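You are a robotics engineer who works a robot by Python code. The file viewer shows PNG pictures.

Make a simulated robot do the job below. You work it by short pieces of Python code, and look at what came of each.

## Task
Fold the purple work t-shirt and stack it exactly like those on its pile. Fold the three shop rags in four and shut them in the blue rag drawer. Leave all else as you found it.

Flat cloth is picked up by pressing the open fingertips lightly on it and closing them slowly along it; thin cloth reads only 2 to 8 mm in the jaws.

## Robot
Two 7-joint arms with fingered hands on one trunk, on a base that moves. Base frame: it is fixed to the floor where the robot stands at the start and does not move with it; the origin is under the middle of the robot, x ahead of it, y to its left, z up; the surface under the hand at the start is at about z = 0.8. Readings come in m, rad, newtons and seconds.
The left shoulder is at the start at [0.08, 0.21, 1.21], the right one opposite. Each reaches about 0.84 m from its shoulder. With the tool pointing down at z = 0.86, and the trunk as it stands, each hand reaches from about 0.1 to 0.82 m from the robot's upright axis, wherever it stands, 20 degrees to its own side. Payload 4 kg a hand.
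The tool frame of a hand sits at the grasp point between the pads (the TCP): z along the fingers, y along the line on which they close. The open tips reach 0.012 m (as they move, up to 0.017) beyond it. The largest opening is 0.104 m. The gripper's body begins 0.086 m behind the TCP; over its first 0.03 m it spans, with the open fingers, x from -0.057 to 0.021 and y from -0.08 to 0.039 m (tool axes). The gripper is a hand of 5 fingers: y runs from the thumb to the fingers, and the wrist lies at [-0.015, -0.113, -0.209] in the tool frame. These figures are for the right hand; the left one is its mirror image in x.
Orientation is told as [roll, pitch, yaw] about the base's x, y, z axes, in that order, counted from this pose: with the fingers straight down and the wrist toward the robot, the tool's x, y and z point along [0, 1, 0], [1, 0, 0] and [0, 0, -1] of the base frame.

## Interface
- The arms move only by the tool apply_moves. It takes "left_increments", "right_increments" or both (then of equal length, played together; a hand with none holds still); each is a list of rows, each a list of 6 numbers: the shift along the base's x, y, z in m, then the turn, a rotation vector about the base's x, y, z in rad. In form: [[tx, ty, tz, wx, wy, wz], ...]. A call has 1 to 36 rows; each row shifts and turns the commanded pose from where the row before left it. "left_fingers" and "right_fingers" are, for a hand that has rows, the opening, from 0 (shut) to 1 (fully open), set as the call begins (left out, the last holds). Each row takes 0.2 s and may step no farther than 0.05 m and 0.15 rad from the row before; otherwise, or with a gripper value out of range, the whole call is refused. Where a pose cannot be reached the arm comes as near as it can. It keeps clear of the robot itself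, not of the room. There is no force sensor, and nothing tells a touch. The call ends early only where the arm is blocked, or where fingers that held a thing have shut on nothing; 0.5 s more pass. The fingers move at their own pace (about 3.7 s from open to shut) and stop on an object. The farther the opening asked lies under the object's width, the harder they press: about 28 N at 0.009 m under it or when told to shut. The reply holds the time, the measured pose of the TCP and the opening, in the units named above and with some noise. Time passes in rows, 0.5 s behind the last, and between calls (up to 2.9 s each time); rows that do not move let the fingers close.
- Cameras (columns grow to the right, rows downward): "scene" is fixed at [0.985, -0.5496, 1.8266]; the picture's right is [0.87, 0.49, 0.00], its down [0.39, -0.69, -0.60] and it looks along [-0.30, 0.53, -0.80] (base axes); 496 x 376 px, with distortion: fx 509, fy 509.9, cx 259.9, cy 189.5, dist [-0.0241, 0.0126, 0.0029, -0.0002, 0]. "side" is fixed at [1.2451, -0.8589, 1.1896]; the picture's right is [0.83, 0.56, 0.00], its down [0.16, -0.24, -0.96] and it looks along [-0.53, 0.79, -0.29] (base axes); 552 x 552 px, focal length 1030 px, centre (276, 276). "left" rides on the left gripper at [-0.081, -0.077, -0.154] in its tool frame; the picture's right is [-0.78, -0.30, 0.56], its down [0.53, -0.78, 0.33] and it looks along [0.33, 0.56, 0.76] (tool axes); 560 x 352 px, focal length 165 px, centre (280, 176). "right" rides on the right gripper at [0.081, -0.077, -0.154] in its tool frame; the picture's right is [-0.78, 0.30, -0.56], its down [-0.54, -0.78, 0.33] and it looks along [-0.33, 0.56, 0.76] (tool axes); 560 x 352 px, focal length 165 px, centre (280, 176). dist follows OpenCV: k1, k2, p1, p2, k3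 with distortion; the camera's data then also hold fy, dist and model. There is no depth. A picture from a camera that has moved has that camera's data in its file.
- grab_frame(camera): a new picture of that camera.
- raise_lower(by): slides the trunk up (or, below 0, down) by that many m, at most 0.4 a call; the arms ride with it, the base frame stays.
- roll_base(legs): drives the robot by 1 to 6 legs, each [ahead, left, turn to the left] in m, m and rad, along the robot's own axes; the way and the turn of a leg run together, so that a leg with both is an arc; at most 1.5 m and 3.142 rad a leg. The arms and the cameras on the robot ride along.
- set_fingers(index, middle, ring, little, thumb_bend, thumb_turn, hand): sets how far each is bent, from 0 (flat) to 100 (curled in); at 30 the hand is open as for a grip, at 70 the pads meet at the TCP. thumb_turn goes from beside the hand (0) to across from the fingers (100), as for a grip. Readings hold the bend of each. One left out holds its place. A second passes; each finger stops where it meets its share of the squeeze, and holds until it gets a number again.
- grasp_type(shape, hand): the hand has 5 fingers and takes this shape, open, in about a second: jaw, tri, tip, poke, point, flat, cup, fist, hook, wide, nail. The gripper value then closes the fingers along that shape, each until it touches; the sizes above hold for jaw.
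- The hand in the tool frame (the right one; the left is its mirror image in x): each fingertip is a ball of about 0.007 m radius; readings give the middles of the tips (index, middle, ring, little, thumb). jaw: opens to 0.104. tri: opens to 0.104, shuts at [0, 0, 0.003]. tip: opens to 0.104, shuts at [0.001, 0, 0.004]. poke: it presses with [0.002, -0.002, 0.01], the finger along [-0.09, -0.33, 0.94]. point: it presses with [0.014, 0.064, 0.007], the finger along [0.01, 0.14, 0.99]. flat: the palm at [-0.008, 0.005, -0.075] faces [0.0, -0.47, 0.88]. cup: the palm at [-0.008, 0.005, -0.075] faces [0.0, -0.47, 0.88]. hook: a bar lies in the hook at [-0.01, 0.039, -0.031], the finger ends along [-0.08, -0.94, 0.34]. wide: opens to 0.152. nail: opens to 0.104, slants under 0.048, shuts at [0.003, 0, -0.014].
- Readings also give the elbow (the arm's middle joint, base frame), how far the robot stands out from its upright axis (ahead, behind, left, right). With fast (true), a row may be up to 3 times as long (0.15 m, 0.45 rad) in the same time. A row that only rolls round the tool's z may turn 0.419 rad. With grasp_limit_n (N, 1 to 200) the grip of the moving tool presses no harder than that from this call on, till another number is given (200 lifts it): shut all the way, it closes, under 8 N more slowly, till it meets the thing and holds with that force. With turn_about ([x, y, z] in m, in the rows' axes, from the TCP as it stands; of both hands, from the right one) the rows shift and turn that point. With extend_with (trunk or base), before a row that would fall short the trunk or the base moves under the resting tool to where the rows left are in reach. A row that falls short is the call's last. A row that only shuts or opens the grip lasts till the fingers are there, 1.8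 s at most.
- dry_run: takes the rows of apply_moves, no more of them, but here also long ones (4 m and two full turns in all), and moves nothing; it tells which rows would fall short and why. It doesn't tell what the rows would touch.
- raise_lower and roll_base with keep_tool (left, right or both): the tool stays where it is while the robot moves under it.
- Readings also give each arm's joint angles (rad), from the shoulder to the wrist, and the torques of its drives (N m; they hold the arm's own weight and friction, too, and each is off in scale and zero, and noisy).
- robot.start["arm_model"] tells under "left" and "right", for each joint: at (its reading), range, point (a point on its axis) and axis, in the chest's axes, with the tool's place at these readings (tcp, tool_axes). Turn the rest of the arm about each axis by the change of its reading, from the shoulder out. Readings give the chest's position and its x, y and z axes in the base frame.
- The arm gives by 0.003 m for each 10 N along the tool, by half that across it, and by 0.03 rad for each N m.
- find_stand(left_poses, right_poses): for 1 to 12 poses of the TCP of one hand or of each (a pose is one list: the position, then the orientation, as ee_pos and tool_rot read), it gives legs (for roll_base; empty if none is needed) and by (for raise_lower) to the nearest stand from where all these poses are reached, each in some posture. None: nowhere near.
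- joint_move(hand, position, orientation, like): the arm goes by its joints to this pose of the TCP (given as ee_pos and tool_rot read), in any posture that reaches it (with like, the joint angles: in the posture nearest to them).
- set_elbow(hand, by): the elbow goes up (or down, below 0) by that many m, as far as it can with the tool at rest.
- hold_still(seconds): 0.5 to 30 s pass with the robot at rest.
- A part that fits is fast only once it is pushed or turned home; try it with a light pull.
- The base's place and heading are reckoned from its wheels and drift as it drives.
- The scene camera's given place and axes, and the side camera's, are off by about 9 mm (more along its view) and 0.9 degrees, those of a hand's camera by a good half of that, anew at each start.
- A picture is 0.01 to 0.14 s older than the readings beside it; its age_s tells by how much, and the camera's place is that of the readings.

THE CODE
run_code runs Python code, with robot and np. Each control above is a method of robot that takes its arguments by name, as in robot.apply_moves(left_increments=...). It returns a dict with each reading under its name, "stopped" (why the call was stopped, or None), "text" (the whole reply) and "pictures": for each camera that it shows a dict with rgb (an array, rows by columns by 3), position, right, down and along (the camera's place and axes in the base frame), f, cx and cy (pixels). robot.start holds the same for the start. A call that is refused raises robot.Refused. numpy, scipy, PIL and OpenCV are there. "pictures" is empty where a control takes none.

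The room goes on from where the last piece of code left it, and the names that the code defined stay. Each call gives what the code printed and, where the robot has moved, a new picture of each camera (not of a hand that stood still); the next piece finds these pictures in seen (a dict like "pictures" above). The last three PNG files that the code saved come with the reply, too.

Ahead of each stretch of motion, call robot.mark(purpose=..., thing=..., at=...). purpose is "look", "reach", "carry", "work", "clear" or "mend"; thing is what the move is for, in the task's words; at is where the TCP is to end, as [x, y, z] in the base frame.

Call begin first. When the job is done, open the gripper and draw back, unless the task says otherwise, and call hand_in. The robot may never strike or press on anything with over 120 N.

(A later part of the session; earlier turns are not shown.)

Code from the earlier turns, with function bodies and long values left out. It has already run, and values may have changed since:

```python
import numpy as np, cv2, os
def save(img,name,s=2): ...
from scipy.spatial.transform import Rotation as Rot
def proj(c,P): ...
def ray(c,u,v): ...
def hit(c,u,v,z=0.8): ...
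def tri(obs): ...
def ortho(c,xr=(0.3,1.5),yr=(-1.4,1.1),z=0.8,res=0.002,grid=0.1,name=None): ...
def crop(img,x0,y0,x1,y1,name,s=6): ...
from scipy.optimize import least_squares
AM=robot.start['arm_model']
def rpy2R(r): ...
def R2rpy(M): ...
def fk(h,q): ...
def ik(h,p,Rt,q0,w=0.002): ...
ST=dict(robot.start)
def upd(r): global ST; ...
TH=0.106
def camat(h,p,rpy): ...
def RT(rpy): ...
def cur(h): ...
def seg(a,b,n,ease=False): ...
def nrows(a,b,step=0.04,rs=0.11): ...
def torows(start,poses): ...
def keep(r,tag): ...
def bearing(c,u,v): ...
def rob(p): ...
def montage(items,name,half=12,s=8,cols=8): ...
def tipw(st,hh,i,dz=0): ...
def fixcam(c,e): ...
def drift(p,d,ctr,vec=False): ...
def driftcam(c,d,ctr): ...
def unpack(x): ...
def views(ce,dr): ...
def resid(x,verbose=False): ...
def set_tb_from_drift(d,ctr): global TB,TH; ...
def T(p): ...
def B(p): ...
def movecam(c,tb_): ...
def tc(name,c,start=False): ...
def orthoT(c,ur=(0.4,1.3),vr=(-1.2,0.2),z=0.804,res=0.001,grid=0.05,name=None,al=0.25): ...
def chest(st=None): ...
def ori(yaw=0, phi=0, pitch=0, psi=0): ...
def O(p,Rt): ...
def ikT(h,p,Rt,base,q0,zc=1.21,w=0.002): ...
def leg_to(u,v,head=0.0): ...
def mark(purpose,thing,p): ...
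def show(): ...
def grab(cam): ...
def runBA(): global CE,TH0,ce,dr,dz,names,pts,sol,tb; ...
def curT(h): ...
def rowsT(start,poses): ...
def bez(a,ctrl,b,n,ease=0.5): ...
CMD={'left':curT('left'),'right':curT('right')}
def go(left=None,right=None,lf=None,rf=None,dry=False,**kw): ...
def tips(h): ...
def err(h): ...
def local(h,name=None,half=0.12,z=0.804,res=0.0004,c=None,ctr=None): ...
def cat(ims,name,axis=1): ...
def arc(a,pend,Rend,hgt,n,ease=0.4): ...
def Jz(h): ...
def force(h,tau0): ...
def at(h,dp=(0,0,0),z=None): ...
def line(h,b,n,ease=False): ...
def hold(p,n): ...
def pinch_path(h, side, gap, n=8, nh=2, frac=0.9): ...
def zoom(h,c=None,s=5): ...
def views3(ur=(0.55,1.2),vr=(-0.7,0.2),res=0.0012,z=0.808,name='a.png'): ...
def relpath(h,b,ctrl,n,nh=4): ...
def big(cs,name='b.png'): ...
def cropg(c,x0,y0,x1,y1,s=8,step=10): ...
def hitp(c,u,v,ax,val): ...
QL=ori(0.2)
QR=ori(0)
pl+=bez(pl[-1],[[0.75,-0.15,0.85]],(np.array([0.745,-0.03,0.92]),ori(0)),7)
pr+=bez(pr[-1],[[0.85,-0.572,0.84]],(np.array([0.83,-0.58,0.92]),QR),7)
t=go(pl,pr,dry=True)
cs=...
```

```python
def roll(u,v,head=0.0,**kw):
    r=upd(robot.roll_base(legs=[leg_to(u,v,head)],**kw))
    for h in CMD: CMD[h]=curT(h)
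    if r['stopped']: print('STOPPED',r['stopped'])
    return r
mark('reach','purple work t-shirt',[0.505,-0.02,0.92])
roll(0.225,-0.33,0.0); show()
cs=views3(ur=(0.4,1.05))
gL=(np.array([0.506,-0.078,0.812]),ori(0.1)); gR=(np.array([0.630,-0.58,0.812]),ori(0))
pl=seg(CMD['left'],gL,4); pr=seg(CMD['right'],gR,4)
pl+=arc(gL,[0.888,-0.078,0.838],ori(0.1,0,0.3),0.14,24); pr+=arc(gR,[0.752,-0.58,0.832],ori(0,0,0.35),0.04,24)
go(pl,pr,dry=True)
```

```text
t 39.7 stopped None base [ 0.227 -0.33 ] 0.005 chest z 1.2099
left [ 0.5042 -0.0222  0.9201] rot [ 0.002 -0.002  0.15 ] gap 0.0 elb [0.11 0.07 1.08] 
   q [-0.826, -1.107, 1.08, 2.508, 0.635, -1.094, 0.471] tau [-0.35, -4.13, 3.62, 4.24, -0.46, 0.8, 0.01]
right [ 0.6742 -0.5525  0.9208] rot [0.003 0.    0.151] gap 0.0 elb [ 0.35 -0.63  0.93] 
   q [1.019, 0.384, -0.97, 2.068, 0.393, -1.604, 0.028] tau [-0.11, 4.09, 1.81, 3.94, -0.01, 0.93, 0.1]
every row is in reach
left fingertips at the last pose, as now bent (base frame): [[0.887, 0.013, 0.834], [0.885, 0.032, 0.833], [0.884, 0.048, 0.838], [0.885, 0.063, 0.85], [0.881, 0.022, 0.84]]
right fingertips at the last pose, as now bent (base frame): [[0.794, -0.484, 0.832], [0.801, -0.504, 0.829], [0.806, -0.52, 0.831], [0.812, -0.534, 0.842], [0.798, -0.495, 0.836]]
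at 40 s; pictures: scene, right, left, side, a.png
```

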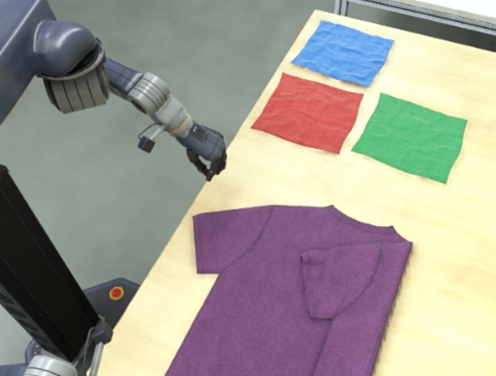

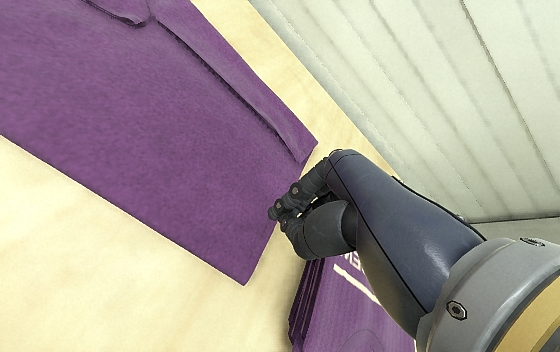

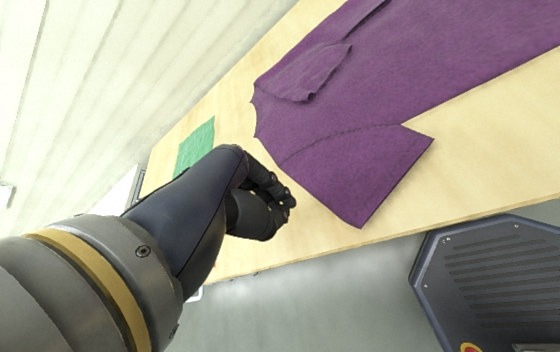

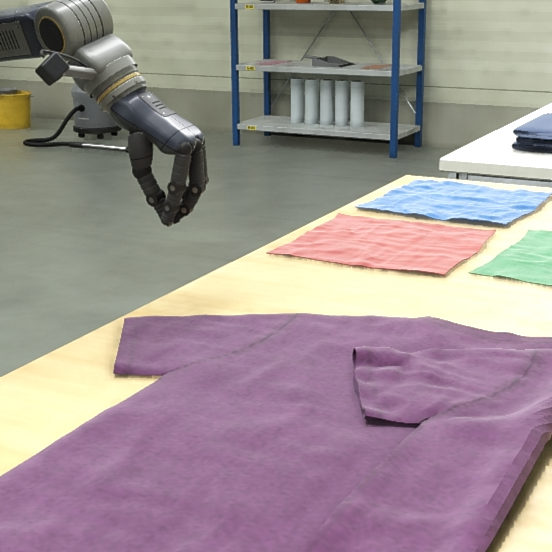

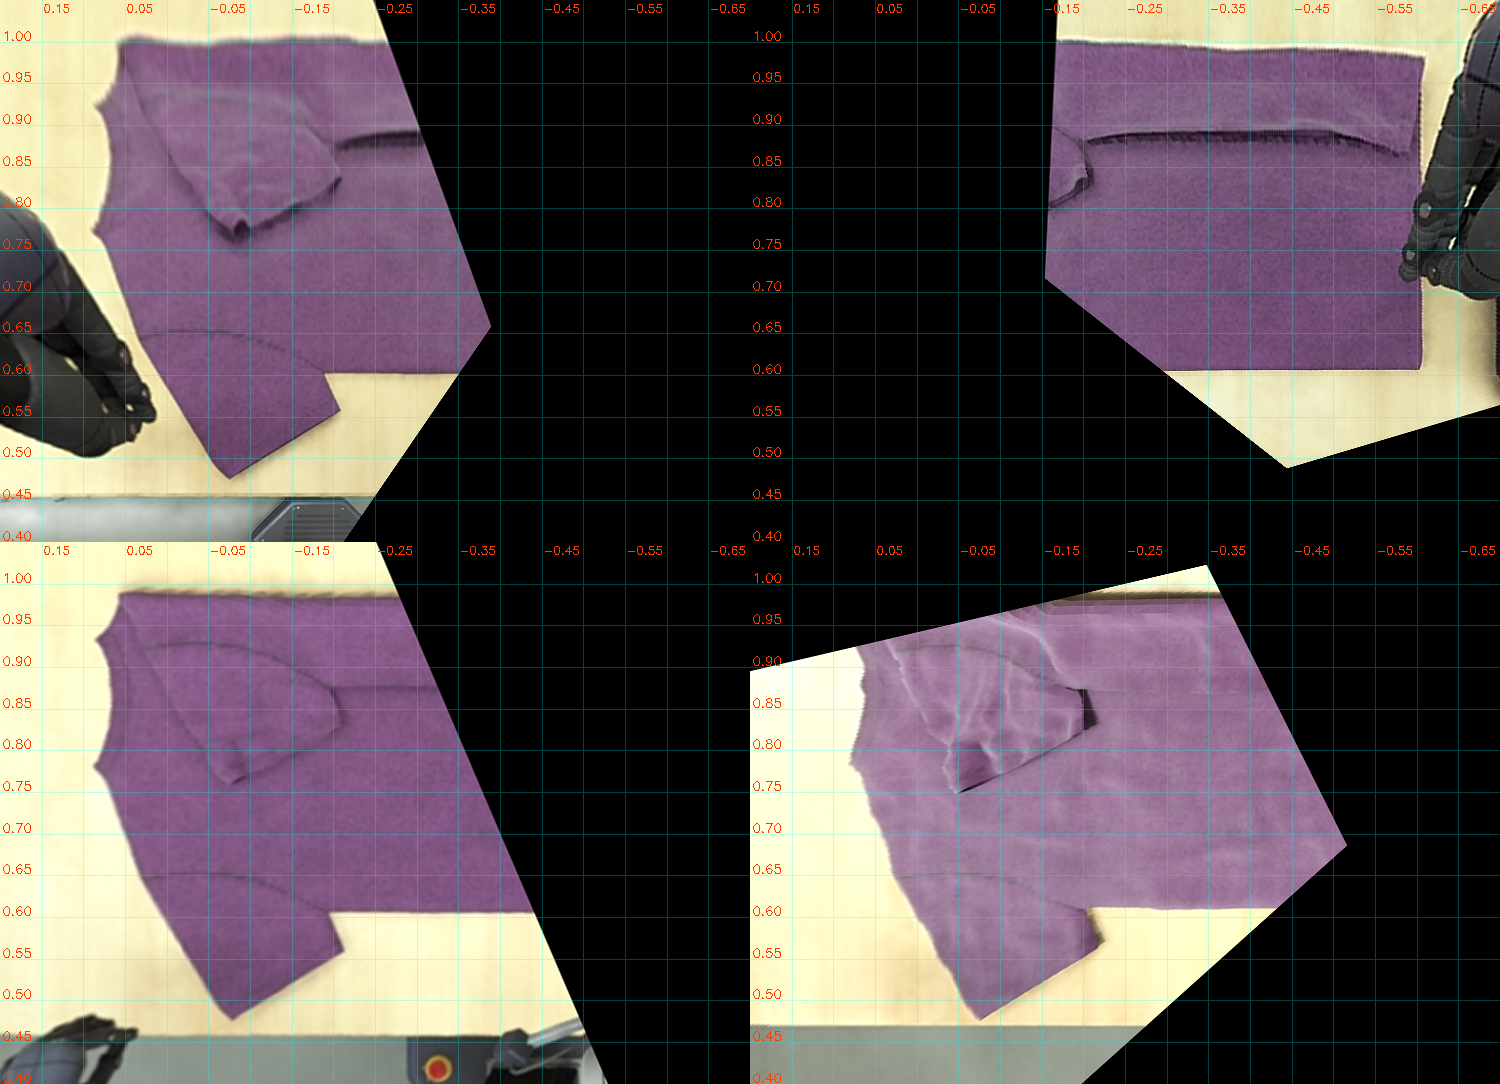

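```python
gL=(np.array([0.505,-0.076,0.8115]),ori(0.1)); gR=(np.array([0.632,-0.575,0.8115]),ori(0))
def reach_down(h,g,n,pre=0.018,nd=3,ctrl=None):
    top=(g[0]+[0,0,pre],g[1]); c=ctrl if ctrl is not None else [[g[0][0],g[0][1],max(g[0][2]+0.06,0.5*(CMD[h][0][2]+g[0][2]))]]
    return bez(CMD[h],c,top,n,0.3)+seg(top,g,nd)
mark('reach','purple work t-shirt',gL[0])
go(reach_down('left',gL,6),reach_down('right',gR,6),0.28,0.28); show()
for h in CMD: print(h,err(h)[0],tips(h).round(4).tolist())
cat([local('left'),local('right')],'a.png')
```

```text
t 42.0 stopped None base [ 0.227 -0.33 ] 0.005 chest z 1.2097
left [ 0.5053 -0.0765  0.8133] rot [-0.005 -0.005  0.101] gap 0.0285 elb [0.1  0.01 1.03] 
   q [-0.609, -0.874, 0.466, 2.292, 0.077, -0.878, 0.473] tau [0.05, -3.48, 2.13, 5.26, -0.22, 0.49, -0.12]
right [ 0.6317 -0.5747  0.8133] rot [ 0.002 -0.003  0.005] gap 0.0286 elb [ 0.26 -0.46  0.92] 
   q [1.25, -0.248, -0.853, 2.014, 0.098, -1.26, -0.469] tau [-0.13, -0.56, -0.72, 4.15, 0.06, 0.47, 0.04]
left [ 0.3 -0.5  1.8] [[0.5266, -0.0798, 0.8097], [0.5258, -0.0648, 0.8105], [0.525, -0.0478, 0.8141], [0.5245, -0.0312, 0.8252], [0.4823, -0.0781, 0.8102]]
right [-0.3  0.3  1.8] [[0.6529, -0.5682, 0.8094], [0.6535, -0.5846, 0.8094], [0.6538, -0.6032, 0.8135], [0.6561, -0.6166, 0.8254], [0.6088, -0.5743, 0.8099]]
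at 42 s; pictures: scene, right, left, side, a.png
```

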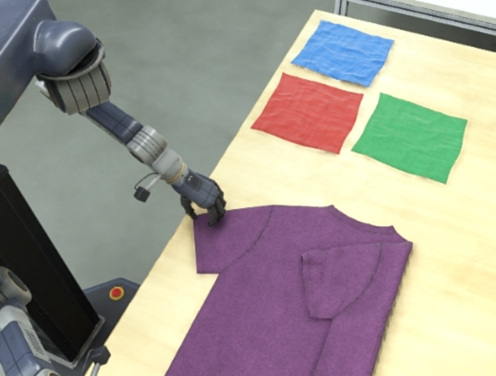

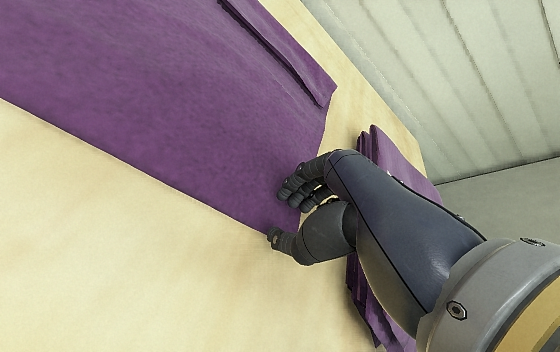

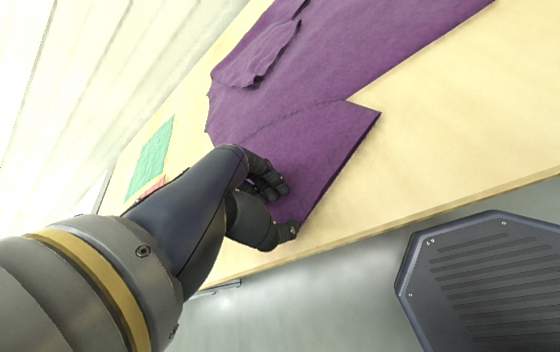

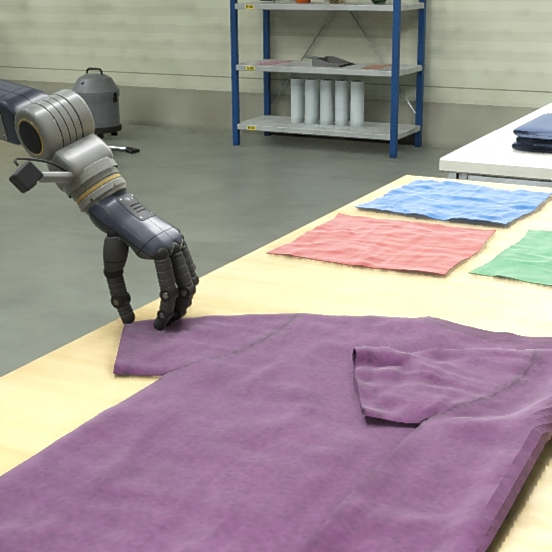

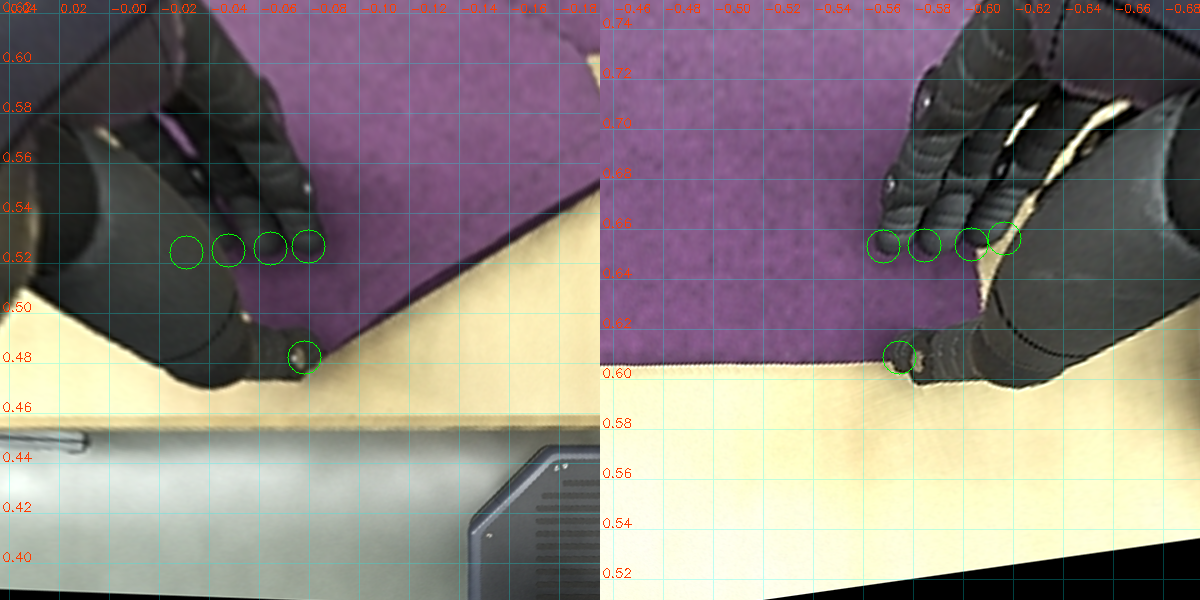

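```python
print(ST['clock'],CMD['left'][0],CMD['right'][0])
mark('work','purple work t-shirt',[0.888,-0.076,0.84])
go(pinch_path('left',1,0.028,n=5,nh=2),pinch_path('right',1,0.028,n=5,nh=2),0,0)
zz=[zoom('left'),zoom('right')]; print(ST['left_fingertips'],ST['right_fingertips'])
al=arc((CMD['left'][0]+[0,0,0.003],CMD['left'][1]),[0.888,-0.076,0.842],ori(0.1,0,0.3),0.135,24)
ar=arc((CMD['right'][0]+[0,0,0.003],CMD['right'][1]),[0.755,-0.575,0.832],ori(0,0,0.35),0.04,24)
go(al[:7],ar[:7]); show()
cat([cat(zz,None),cat([zoom('left'),zoom('right')],None)],'a.png',0)
```

```text
42.0 [ 0.505  -0.076   0.8115] [ 0.632  -0.575   0.8115]
[[-0.0061, 0.0046, 0.0049], [0.0112, 0.0026, 0.0043], [0.0279, 0.0, 0.0015], [0.042, 0.0022, -0.0121], [-0.0002, -0.0094, 0.0038]] [[0.0053, 0.0046, 0.0034], [-0.0111, 0.0027, 0.004], [-0.0281, 0.0005, 0.0018], [-0.0431, 0.0022, -0.0125], [-0.0011, -0.0092, 0.0037]]
t 46.0 stopped None base [ 0.227 -0.33 ] 0.005 chest z 1.2098
left [ 0.5903 -0.074   0.9174] rot [0.007 0.082 0.099] gap 0.0 elb [ 0.28 -0.03  0.92] 
   q [-1.553, -0.3, 1.676, 2.309, 0.265, -1.747, 0.18] tau [0.49, -2.09, 1.49, 5.38, -0.28, 1.03, -0.08]
right [ 0.6667 -0.5741  0.8469] rot [0.004 0.085 0.005] gap 0.0 elb [ 0.31 -0.59  0.91] 
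   q [1.18, 0.201, -1.086, 1.946, 0.209, -1.471, -0.01] tau [0.12, 2.93, 1.36, 4.81, 0.05, 0.91, 0.05]
at 46 s; pictures: scene, right, left, side, a.png
```

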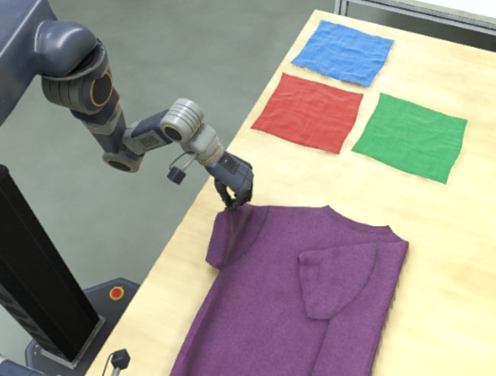

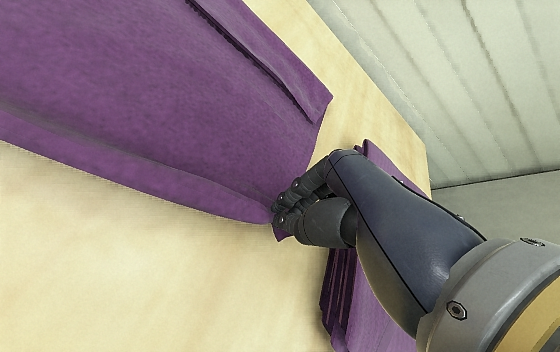

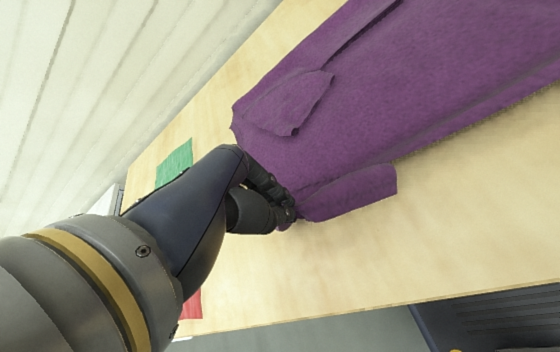

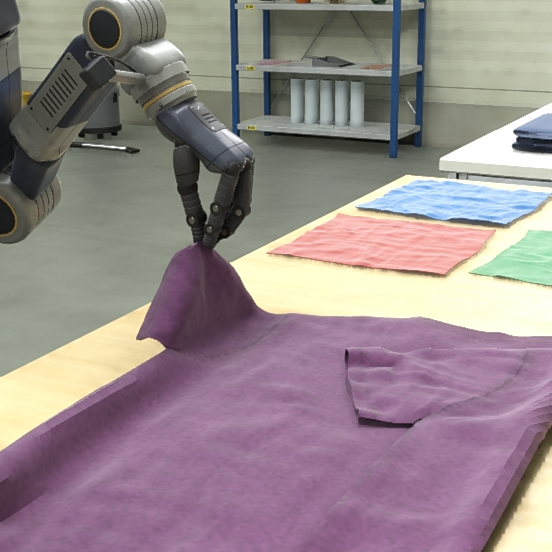

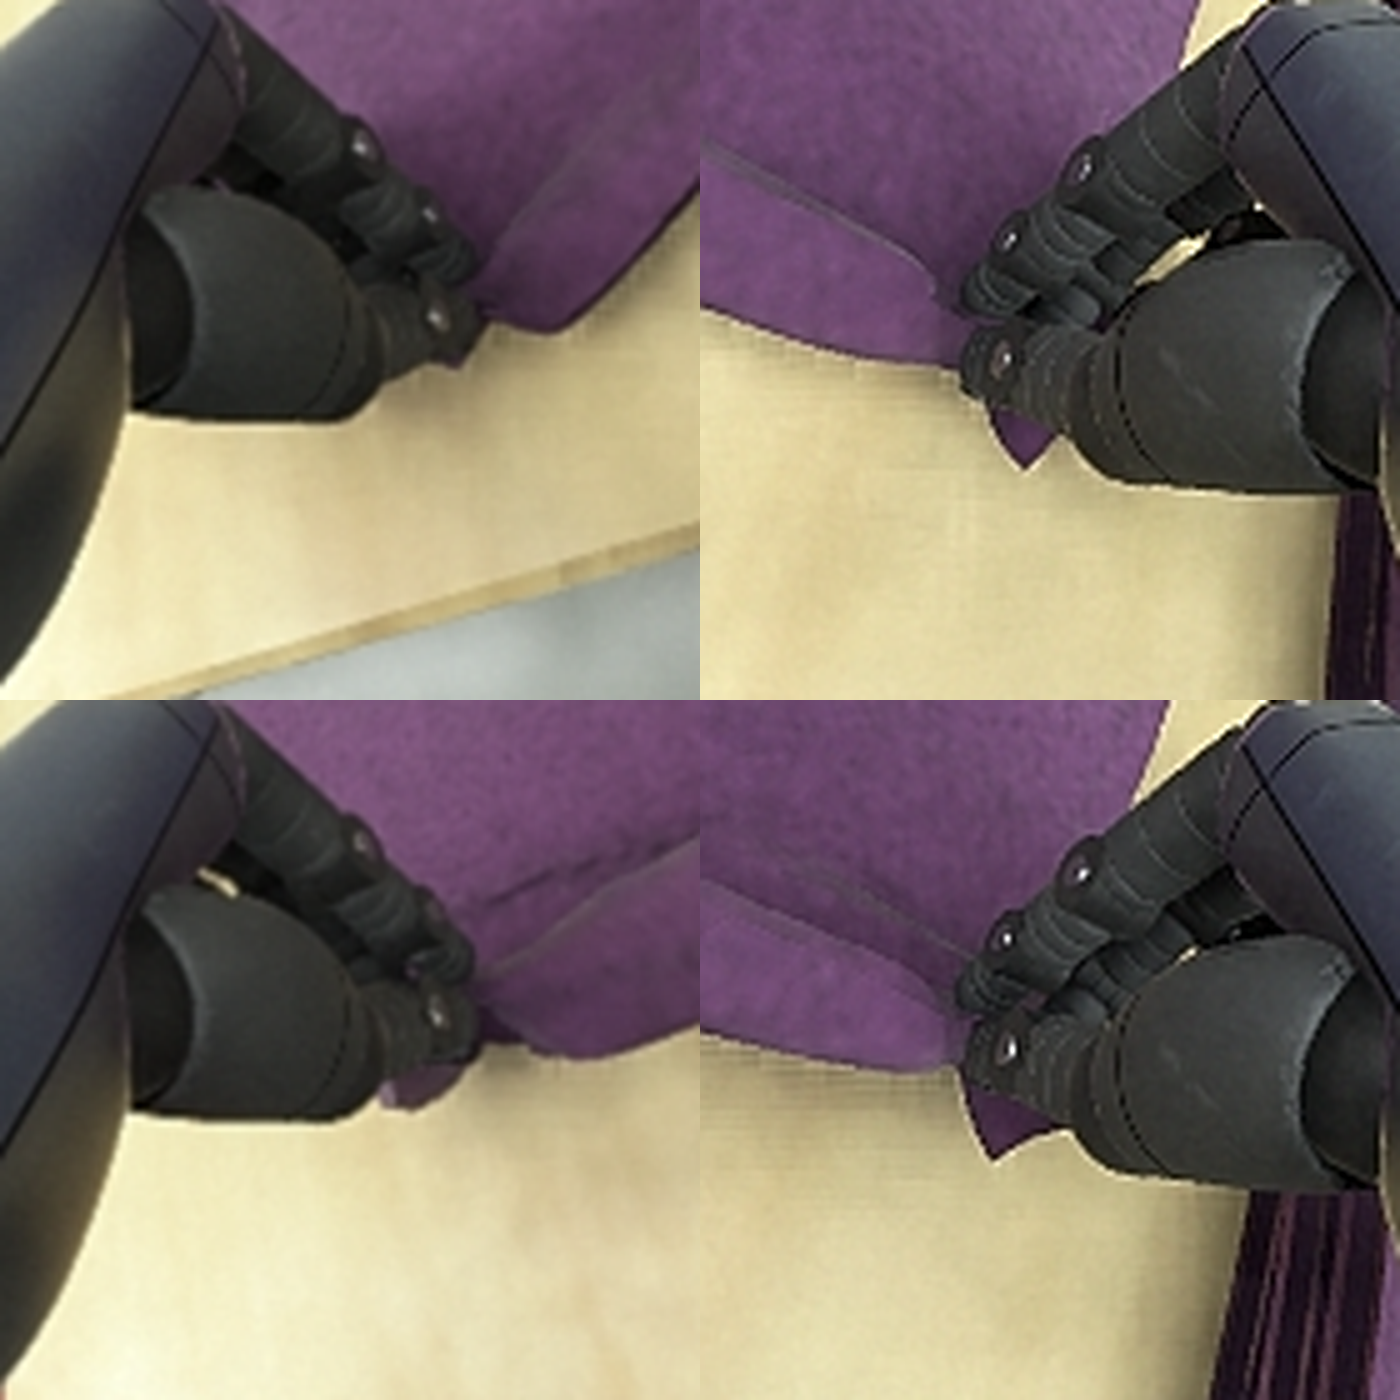

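```python
al2=[(p+np.array([-0.008,0,0])*min(1,(i+1)/8),Q) for i,(p,Q) in enumerate(al[7:])]
ar2=[(p+np.array([-0.006,0,0])*min(1,(i+1)/8),Q) for i,(p,Q) in enumerate(ar[7:])]
t=go(al2,ar2,dry=True)
if t.startswith('every'):
    go(al2,ar2); show(); cs=views3(ur=(0.5,1.1)); big(cs)
```

```text
left hand would fall short: row 3, 4, 5, 6, 7, 8, 9, 10, 11, 12, 13, 14, 15, 16 (row 3: joint 1, 2 at its end (1 is at the shoulder); short by 0.011 m and 0.0 rad; another posture of the arm reaches the last pose; with extend_with the robot looks for a place from which the rows are in reach)
left fingertips at the last pose, as now bent (base frame): [[0.881, 0.016, 0.836], [0.876, 0.031, 0.838], [0.872, 0.049, 0.842], [0.875, 0.063, 0.854], [0.869, 0.02, 0.841]]
right fingertips at the last pose, as now bent (base frame): [[0.797, -0.481, 0.826], [0.799, -0.502, 0.827], [0.799, -0.516, 0.831], [0.806, -0.531, 0.843], [0.789, -0.491, 0.83]]
at 47 s; pictures: scene, side
```

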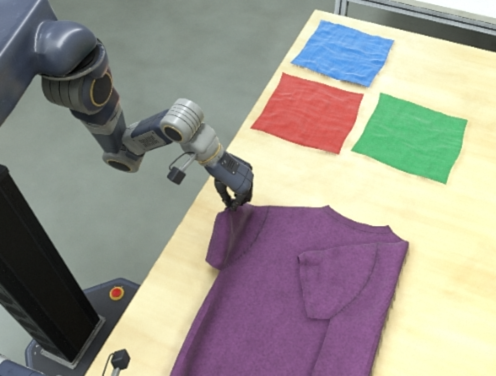

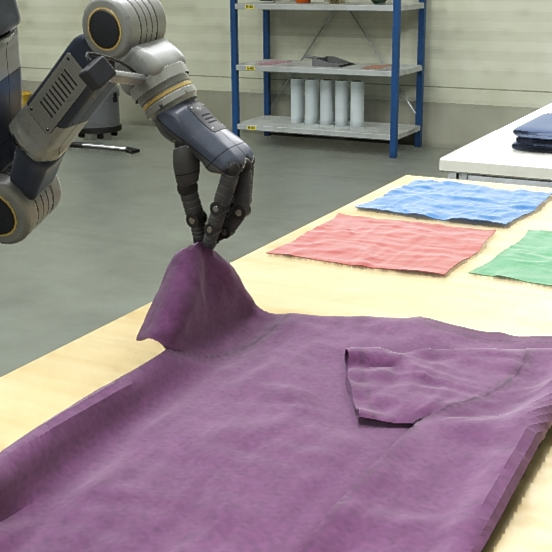

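```python
mark('work','purple work t-shirt',CMD['left'][0])
r=upd(robot.set_elbow(hand='left',by=-0.03)); print(r['text'][:200]); show(); print(err('left'))
t=go(al2,ar2,dry=True)
```

```text
clock: 47.3
left_ee_pos: [0.5887, -0.0079, 0.9174]
left_tool_rot: [0.007, 0.08, 0.199]
left_finger_gap: 0.0
left_shape: jaw
left_bend: [68.0, 71.0, 72.0, 72.0, 70.0, 100.0]
left_fingertips: [[-0.0061,
t 47.3 stopped None base [ 0.227 -0.33 ] 0.005 chest z 1.2099
left [ 0.5904 -0.0758  0.9174] rot [0.007 0.08  0.099] gap 0.0 elb [ 0.29 -0.06  0.92] 
   q [-1.59, -0.211, 1.749, 2.309, 0.209, -1.763, 0.093] tau [-0.18, -2.12, 1.37, 5.1, -0.19, 0.87, -0.07]
right [ 0.6668 -0.5753  0.8465] rot [0.004 0.085 0.003] gap 0.0 elb [ 0.31 -0.59  0.91] 
   q [1.18, 0.201, -1.084, 1.946, 0.209, -1.471, -0.012] tau [0.11, 2.69, 1.16, 4.89, -0.02, 0.8, 0.09]
(array([ 0.4, -0.8, -0.1]), array([-0.001,  0.003, -0.001]))
left hand would fall short: row 3, 4, 5, 6, 7, 8, 9, 10, 11, 12, 13, 14, 15, 16 (row 3: joint 1, 2 at its end (1 is at the shoulder); short by 0.011 m and 0.0 rad; another posture of the arm reaches the last pose; with extend_with the robot looks for a place from which the rows are in reach)
left fingertips at the last pose, as now bent (base frame): [[0.881, 0.016, 0.836], [0.876, 0.031, 0.838], [0.872, 0.049, 0.842], [0.875, 0.063, 0.854], [0.869, 0.02, 0.841]]
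right fingertips at the last pose, as now bent (base frame): [[0.797, -0.481, 0.826], [0.799, -0.502, 0.827], [0.799, -0.516, 0.831], [0.806, -0.531, 0.843], [0.789, -0.491, 0.83]]
at 47 s; pictures: scene, side
```

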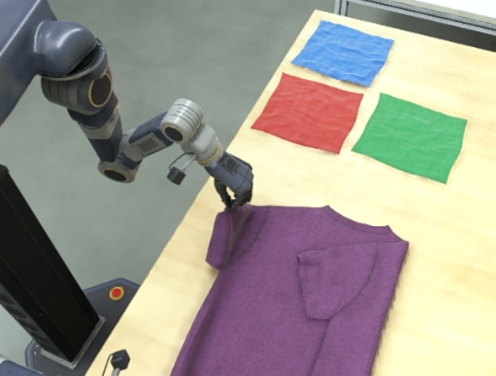

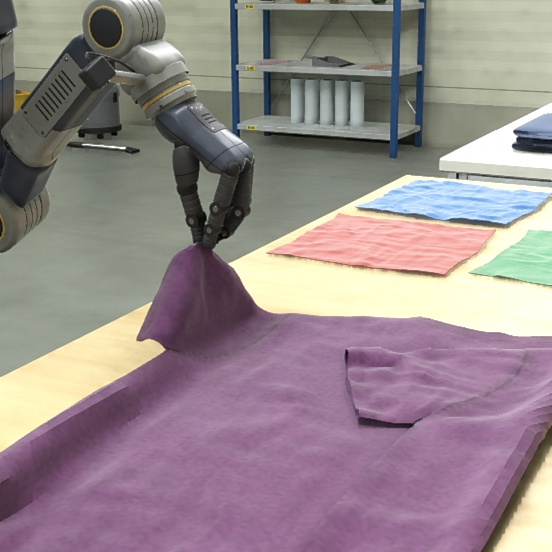

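```python
def jpath(h,q0,q1,n=21):
    cp,cR=chest(); out=[]
    for s_ in np.linspace(0,1,n):
        p,Q,J=fk(h,q0+(q1-q0)*s_); out.append((T(cR@p+cp),T(cR@J[3]+cp),Rot.from_euler('z',-TH).as_matrix()@cR@Q))
    return out
def ikq1(h,pose,q0,q1):
    cp,cR=chest(); P,Q=O(*pose); p=cR.T@(P-cp); Rt=cR.T@Q; rg=np.array(AM[h]['range'])
    def f(q):
        a,b,_=fk(h,q); return np.r_[a-p,0.3*Rot.from_matrix(b@Rt.T).as_rotvec(),0.05*(q[0]-q1)]
    s=least_squares(f,np.clip(q0,rg[:,0]+0.03,rg[:,1]-0.03),bounds=(rg[:,0]+0.02,rg[:,1]-0.02)); return s.x,np.linalg.norm(s.fun[:6])
q0=np.array(ST['left_joint angles'])
for k in (0,1,2,3):
    for q1 in (-0.6,0.0,0.5,1.0):
        qt,e=ikq1('left',al2[k],np.array([q1,0.3,-q1,2.1,0,-1.8,0]),q1)
        P=np.array([x[0] for x in jpath('left',q0,qt)]); a_,b_=P[0],P[-1]; Ln=a_+np.linspace(0,1,21)[:,None]*(b_-a_); d=P-Ln
        print(k,al2[k][0].round(3),q1,qt.round(2),round(e,4),'dev',d[np.linalg.norm(d,axis=1).argmax()].round(3))
```

```text
0 [ 0.608 -0.075  0.931] -0.6 [-0.6   0.26  0.89  2.25 -0.09 -1.87 -0.29] 0.0 dev [-0.025 -0.014 -0.028]
0 [ 0.608 -0.075  0.931] 0.0 [ 0.    0.18  0.23  2.25  0.03 -1.87 -0.13] 0.0 dev [-0.029 -0.027 -0.031]
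0 [ 0.608 -0.075  0.931] 0.5 [ 0.5   0.18 -0.3   2.25  0.1  -1.87 -0.04] 0.0 dev [-0.03  -0.039 -0.032]
0 [ 0.608 -0.075  0.931] 1.0 [ 1.    0.25 -0.85  2.25  0.2  -1.85  0.09] 0.0 dev [-0.019 -0.063 -0.021]
1 [ 0.629 -0.075  0.943] -0.6 [-0.6   0.43  0.91  2.18 -0.22 -1.9  -0.39] 0.0 dev [-0.031 -0.021 -0.039]
1 [ 0.629 -0.075  0.943] 0.0 [-0.    0.29  0.21  2.18 -0.01 -1.93 -0.13] 0.0 dev [-0.034 -0.039 -0.039]
1 [ 0.629 -0.075  0.943] 0.5 [ 0.5   0.3  -0.34  2.18  0.12 -1.92  0.02] 0.0 dev [-0.031 -0.058 -0.035]
1 [ 0.629 -0.075  0.943] 1.0 [ 1.    0.44 -0.93  2.18  0.31 -1.87  0.25] 0.0 dev [-0.002 -0.098 -0.002]
2 [ 0.651 -0.075  0.953] -0.6 [-0.6   0.58  0.93  2.1  -0.34 -1.9  -0.48] 0.0 dev [-0.035 -0.027 -0.049]
2 [ 0.651 -0.075  0.953] 0.0 [-0.    0.39  0.2   2.1  -0.03 -1.96 -0.13] 0.0 dev [-0.038 -0.051 -0.047]
2 [ 0.651 -0.075  0.953] 0.5 [ 0.5   0.41 -0.37  2.1   0.16 -1.95  0.08] 0.0 dev [-0.031 -0.076 -0.038]
2 [ 0.651 -0.075  0.953] 1.0 [ 1.    0.62 -1.    2.1   0.44 -1.85  0.39] 0.0 dev [ 0.017 -0.13   0.027]
3 [ 0.674 -0.075  0.96 ] -0.6 [-0.6   0.7   0.95  2.   -0.45 -1.87 -0.54] 0.0 dev [-0.039 -0.032 -0.06 ]
3 [ 0.674 -0.075  0.96 ] 0.0 [-0.    0.48  0.19  2.   -0.06 -1.97 -0.13] 0.0 dev [-0.041 -0.062 -0.055]
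3 [ 0.674 -0.075  0.96 ] 0.5 [ 0.5   0.51 -0.41  2.    0.19 -1.95  0.12] 0.0 dev [-0.027 -0.096 -0.036]
3 [ 0.674 -0.075  0.96 ] 1.0 [ 1.    0.79 -1.08  2.    0.58 -1.79  0.52] 0.0 dev [ 0.033 -0.158  0.064]
at 47 s; pictures: none, as the robot has not moved
```

```python
best=[]
anch=[(np.array([0.705,0.055,0.804]),0.223),(np.array([0.705,-0.07,0.804]),0.185),(np.array([0.705,-0.3,0.804]),0.295)]
for u in (0.60,0.615,0.63):
  for v in (-0.07,-0.055):
    for z in (0.915,0.93):
        pose=(np.array([u,v,z]),al2[0][1]); qt,e=ikq1('left',pose,np.array([0.3,0.2,-0.1,2.2,0,-1.8,0]),0.3)
        P=np.array([x[0] for x in jpath('left',q0,qt)])
        ex=max((np.linalg.norm(P-a_,axis=1)-l_).max() for a_,l_ in anch); best.append((round(ex,4),(u,v,z),qt.round(2),P[10].round(3)))
best.sort(key=lambda x:x[0])
for b_ in best[:5]: print(b_)
ex,pp,qt,_=best[0]
def jmove(h,pose,like):
    P,Q=O(*pose); r=upd(robot.joint_move(hand=h,position=[float(x) for x in P],orientation=[float(x) for x in R2rpy(Q)],like=[float(x) for x in like])); CMD[h]=(np.array(pose[0],float),pose[1]); return r
if ex<0.004:
    mark('work','purple work t-shirt',pp)
    r=jmove('left',(np.array(pp),al2[0][1]),qt); show(); print(err('left'))
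    t=go(al2[1:],ar2[1:],dry=True)
```

```text
(np.float64(-0.0057), (0.615, -0.055, 0.915), array([ 0.3 ,  0.15, -0.  ,  2.19,  0.1 , -1.79, -0.15]), array([ 0.573, -0.096,  0.886]))
(np.float64(-0.0056), (0.6, -0.055, 0.915), array([ 0.3 ,  0.1 ,  0.02,  2.24,  0.11, -1.8 , -0.17]), array([ 0.567, -0.09 ,  0.888]))
(np.float64(-0.0054), (0.63, -0.055, 0.915), array([ 0.3 ,  0.19, -0.02,  2.14,  0.09, -1.79, -0.14]), array([ 0.579, -0.103,  0.883]))
(np.float64(-0.0016), (0.615, -0.07, 0.915), array([ 0.3 ,  0.14, -0.07,  2.21,  0.07, -1.79, -0.1 ]), array([ 0.573, -0.102,  0.886]))
(np.float64(-0.0015), (0.6, -0.07, 0.915), array([ 0.3 ,  0.09, -0.05,  2.26,  0.08, -1.79, -0.11]), array([ 0.567, -0.096,  0.889]))
t 51.9 stopped None base [ 0.227 -0.33 ] 0.005 chest z 1.2098
left [ 0.615  -0.0554  0.9147] rot [0.009 0.087 0.099] gap 0.0 elb [ 0.33 -0.11  0.91] 
   q [0.251, 0.14, 0.052, 2.204, 0.099, -1.792, -0.164] tau [0.37, 3.49, 0.58, 4.87, 0.2, 0.83, -0.13]
right [ 0.6667 -0.5751  0.8466] rot [0.004 0.085 0.003] gap 0.0 elb [ 0.31 -0.59  0.91] 
   q [1.182, 0.201, -1.084, 1.946, 0.209, -1.471, -0.012] tau [0.06, 2.74, 1.1, 4.9, -0.05, 0.81, 0.08]
(array([-0. , -0.4, -0.3]), array([ 0.   , -0.004, -0.001]))
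every row is in reach
left fingertips at the last pose, as now bent (base frame): [[0.88, 0.015, 0.836], [0.876, 0.031, 0.838], [0.871, 0.048, 0.842], [0.874, 0.063, 0.854], [0.868, 0.019, 0.84]]
right fingertips at the last pose, as now bent (base frame): [[0.797, -0.481, 0.826], [0.799, -0.502, 0.827], [0.799, -0.516, 0.831], [0.806, -0.531, 0.843], [0.789, -0.491, 0.83]]
at 52 s; pictures: scene, left, side
```

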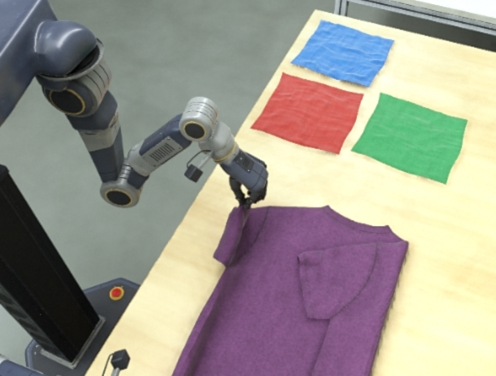

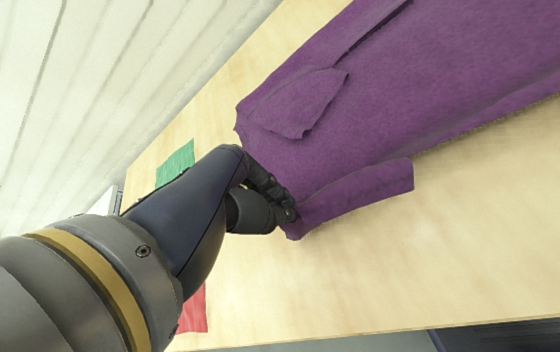

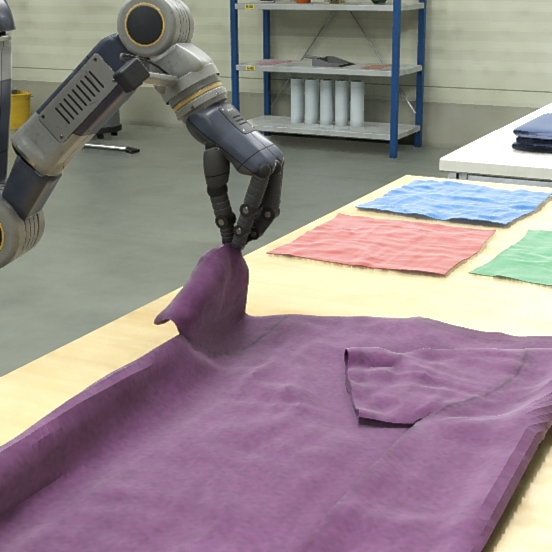

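```python
al3=[(p+np.array([0,0.015,-0.012])*max(0,1-i/5),Q) for i,(p,Q) in enumerate(al2[1:])]
mark('work','purple work t-shirt',al3[-1][0])
go(al3,ar2[1:]); show(); cs=views3(ur=(0.5,1.1)); big(cs)
```

```text
t 56.4 stopped None base [ 0.227 -0.33 ] 0.005 chest z 1.2101
left [ 0.8808 -0.0759  0.8418] rot [0.03  0.298 0.108] gap 0.0 elb [ 0.53 -0.09  1.02] 
   q [0.11, 0.948, -0.066, 0.752, 0.017, -1.349, 0.028] tau [0.35, 10.6, 0.96, 6.55, -0.04, 0.68, -0.11]
right [ 0.7494 -0.5747  0.8323] rot [0.    0.342 0.003] gap 0.0 elb [ 0.44 -0.67  0.97] 
   q [0.71, 0.698, -0.918, 1.417, 0.485, -1.545, 0.236] tau [0.11, 6.81, 3.25, 4.51, -0.13, 0.42, 0.11]
at 57 s; pictures: scene, right, left, side, a.png, b.png
```

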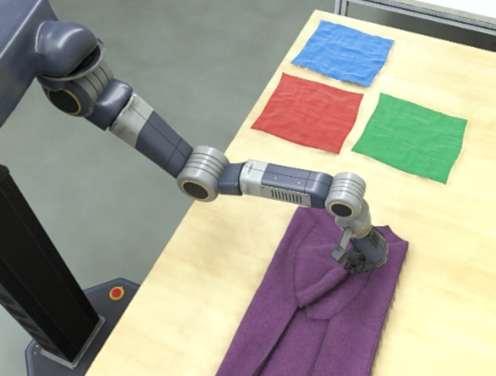

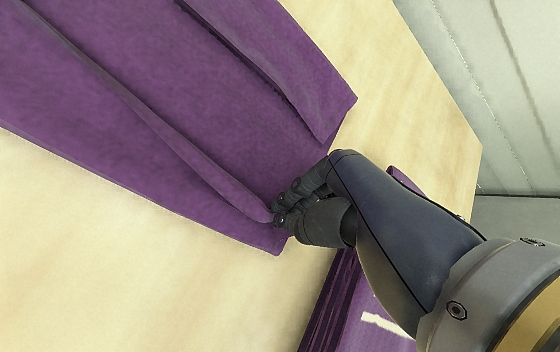

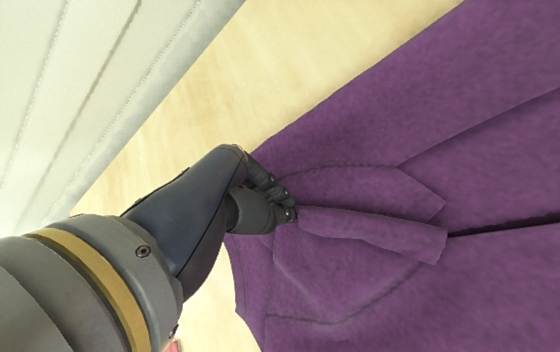

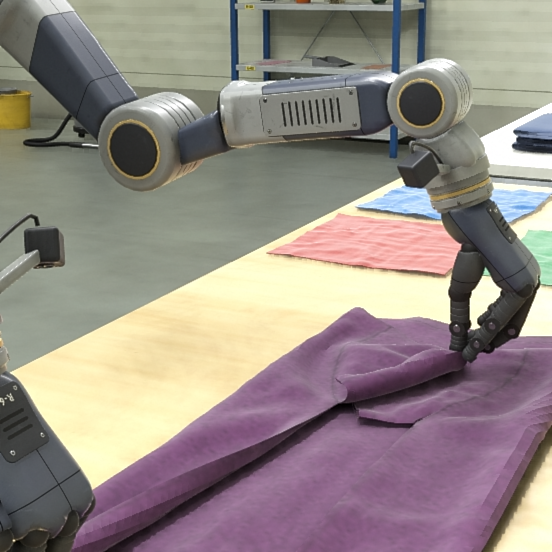

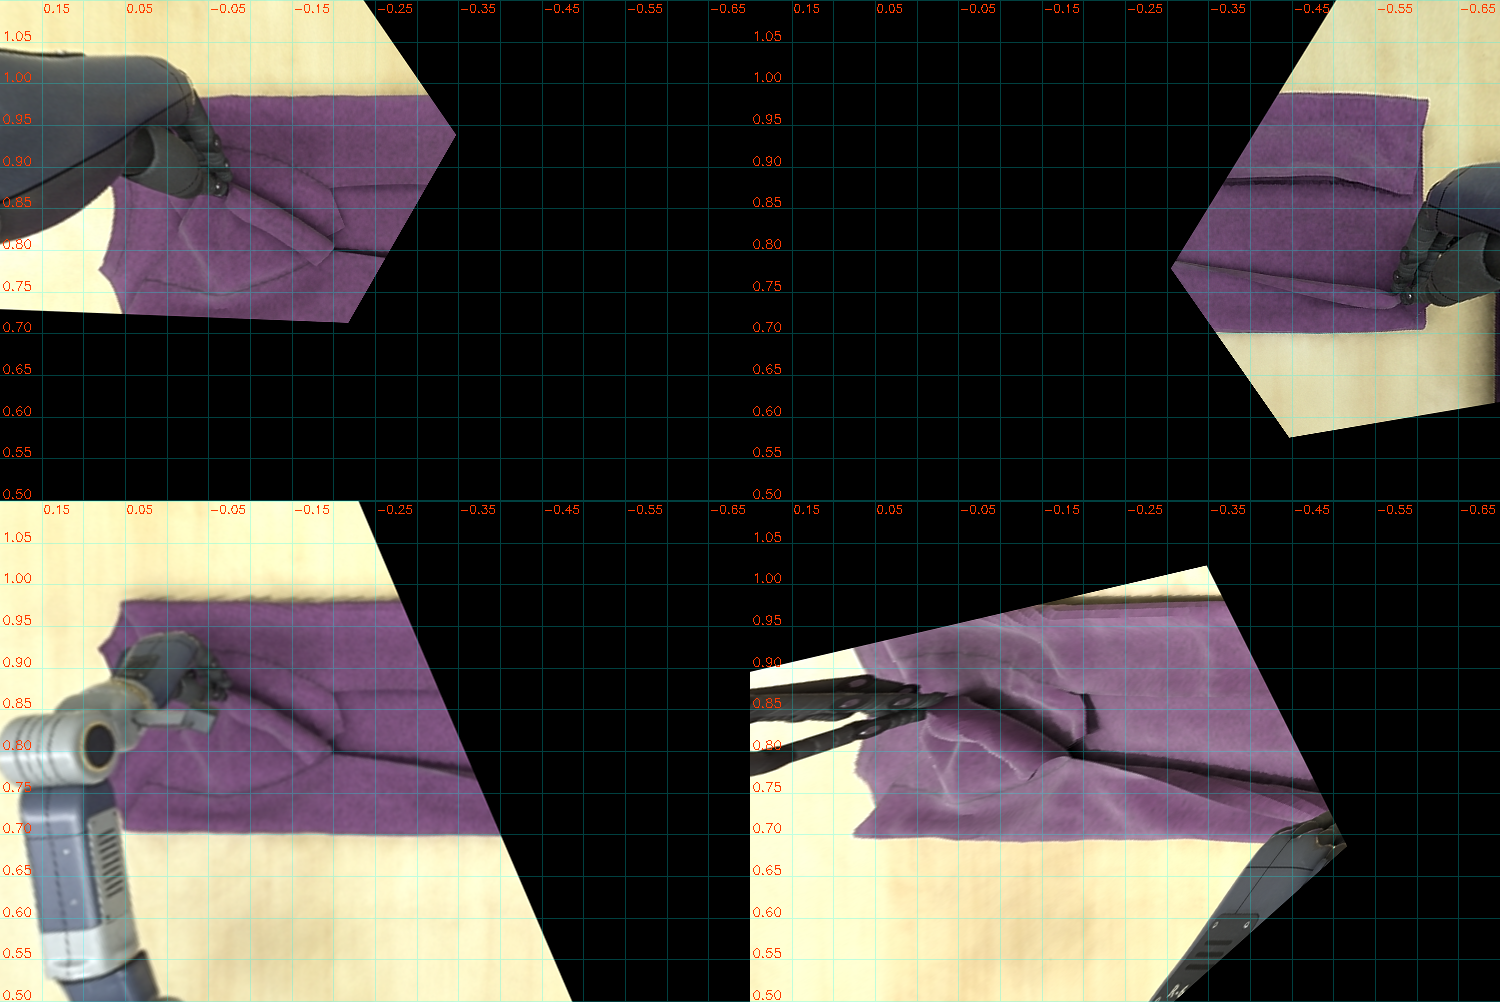

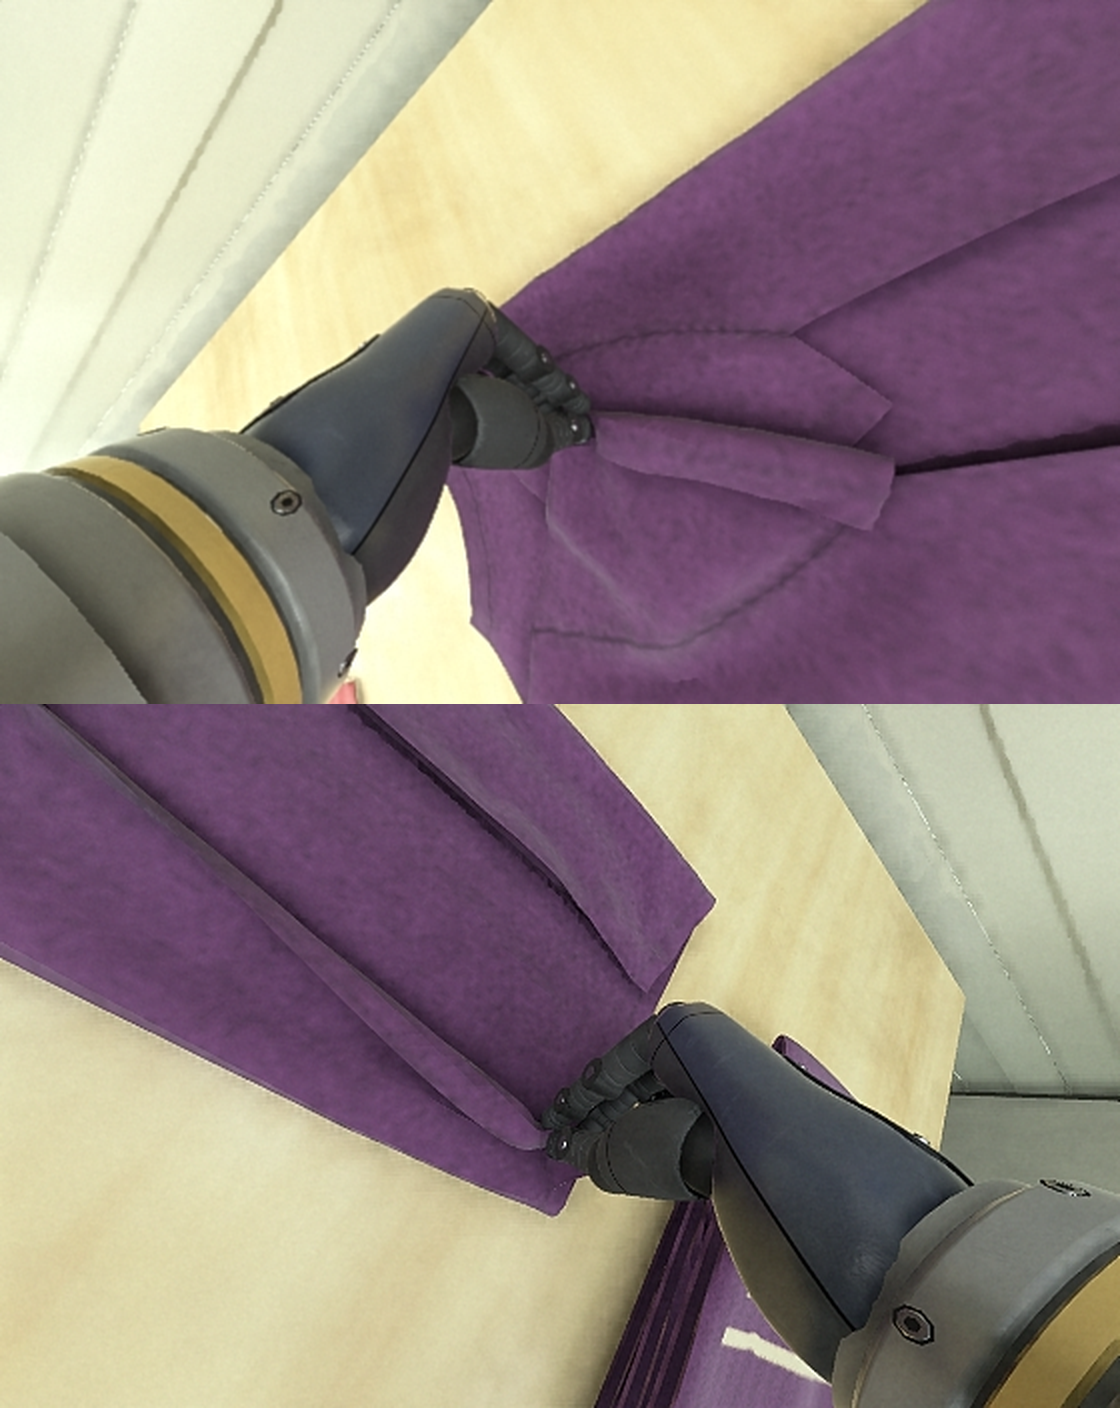

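```python
Qs=ori(0,0,-0.22)
# right: thumb (0.024 behind the TCP when open) sweeps from 0.725 to 0.815 with its underside at 0.810
a=(np.array([0.752,-0.575,0.8265]),Qs)
pr=seg(CMD['right'],(np.array([0.750,-0.575,0.832]),ori(0,0,0.1)),3)+seg((np.array([0.750,-0.575,0.832]),ori(0,0,0.1)),a,4)
pr+=seg(a,(np.array([0.828,-0.575,0.8255]),Qs),7); pr+=bez(pr[-1],[[0.84,-0.575,0.85]],(np.array([0.80,-0.55,0.92]),ori(0,0,0)),6)
bl=(np.array([0.787,-0.098,0.875]),ori(-0.45,0,0.0,0.0))
pl=hold(CMD['left'],4)+bez(CMD['left'],[[0.885,-0.076,0.89]],bl,10); pl+=hold(pl[-1],len(pr)-len(pl))
t=go(pl,pr,dry=True)
if t.startswith('every'):
    mark('clear','purple work t-shirt',bl[0])
    go(pl,pr,0.22,0.3); show(); cs=views3(ur=(0.5,1.1)); big(cs)
    cat([cropg(cs['scene'],270,220,400,340,6),cropg(cs['side'],320,320,500,440,5)],'c.png')
```

```text
every row is in reach
left fingertips at the last pose, as now bent (base frame): [[0.788, -0.017, 0.87], [0.792, -0.002, 0.871], [0.796, 0.016, 0.874], [0.803, 0.028, 0.887], [0.779, -0.008, 0.871]]
right fingertips at the last pose, as now bent (base frame): [[0.849, -0.451, 0.915], [0.849, -0.472, 0.916], [0.847, -0.486, 0.919], [0.851, -0.501, 0.932], [0.838, -0.461, 0.916]]
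t 62.4 stopped None base [ 0.227 -0.33 ] 0.005 chest z 1.2096
left [ 0.787  -0.0977  0.8751] rot [-0.002 -0.002 -0.453] gap 0.0238 elb [ 0.43 -0.09  0.94] 
   q [0.232, 0.515, -0.028, 1.501, 0.396, -1.48, -0.588] tau [-0.1, 6.67, 0.53, 6.21, 0.68, 0.87, -0.04]
right [ 0.7999 -0.5497  0.9207] rot [ 0.002 -0.004 -0.002] gap 0.0302 elb [ 0.45 -0.68  0.98] 
   q [0.702, 0.75, -0.918, 1.62, 0.414, -1.428, 0.358] tau [0.12, 6.68, 3.63, 3.77, -0.17, 0.98, 0.06]
at 62 s; pictures: scene, right, left, side, a.png, b.png, c.png
```

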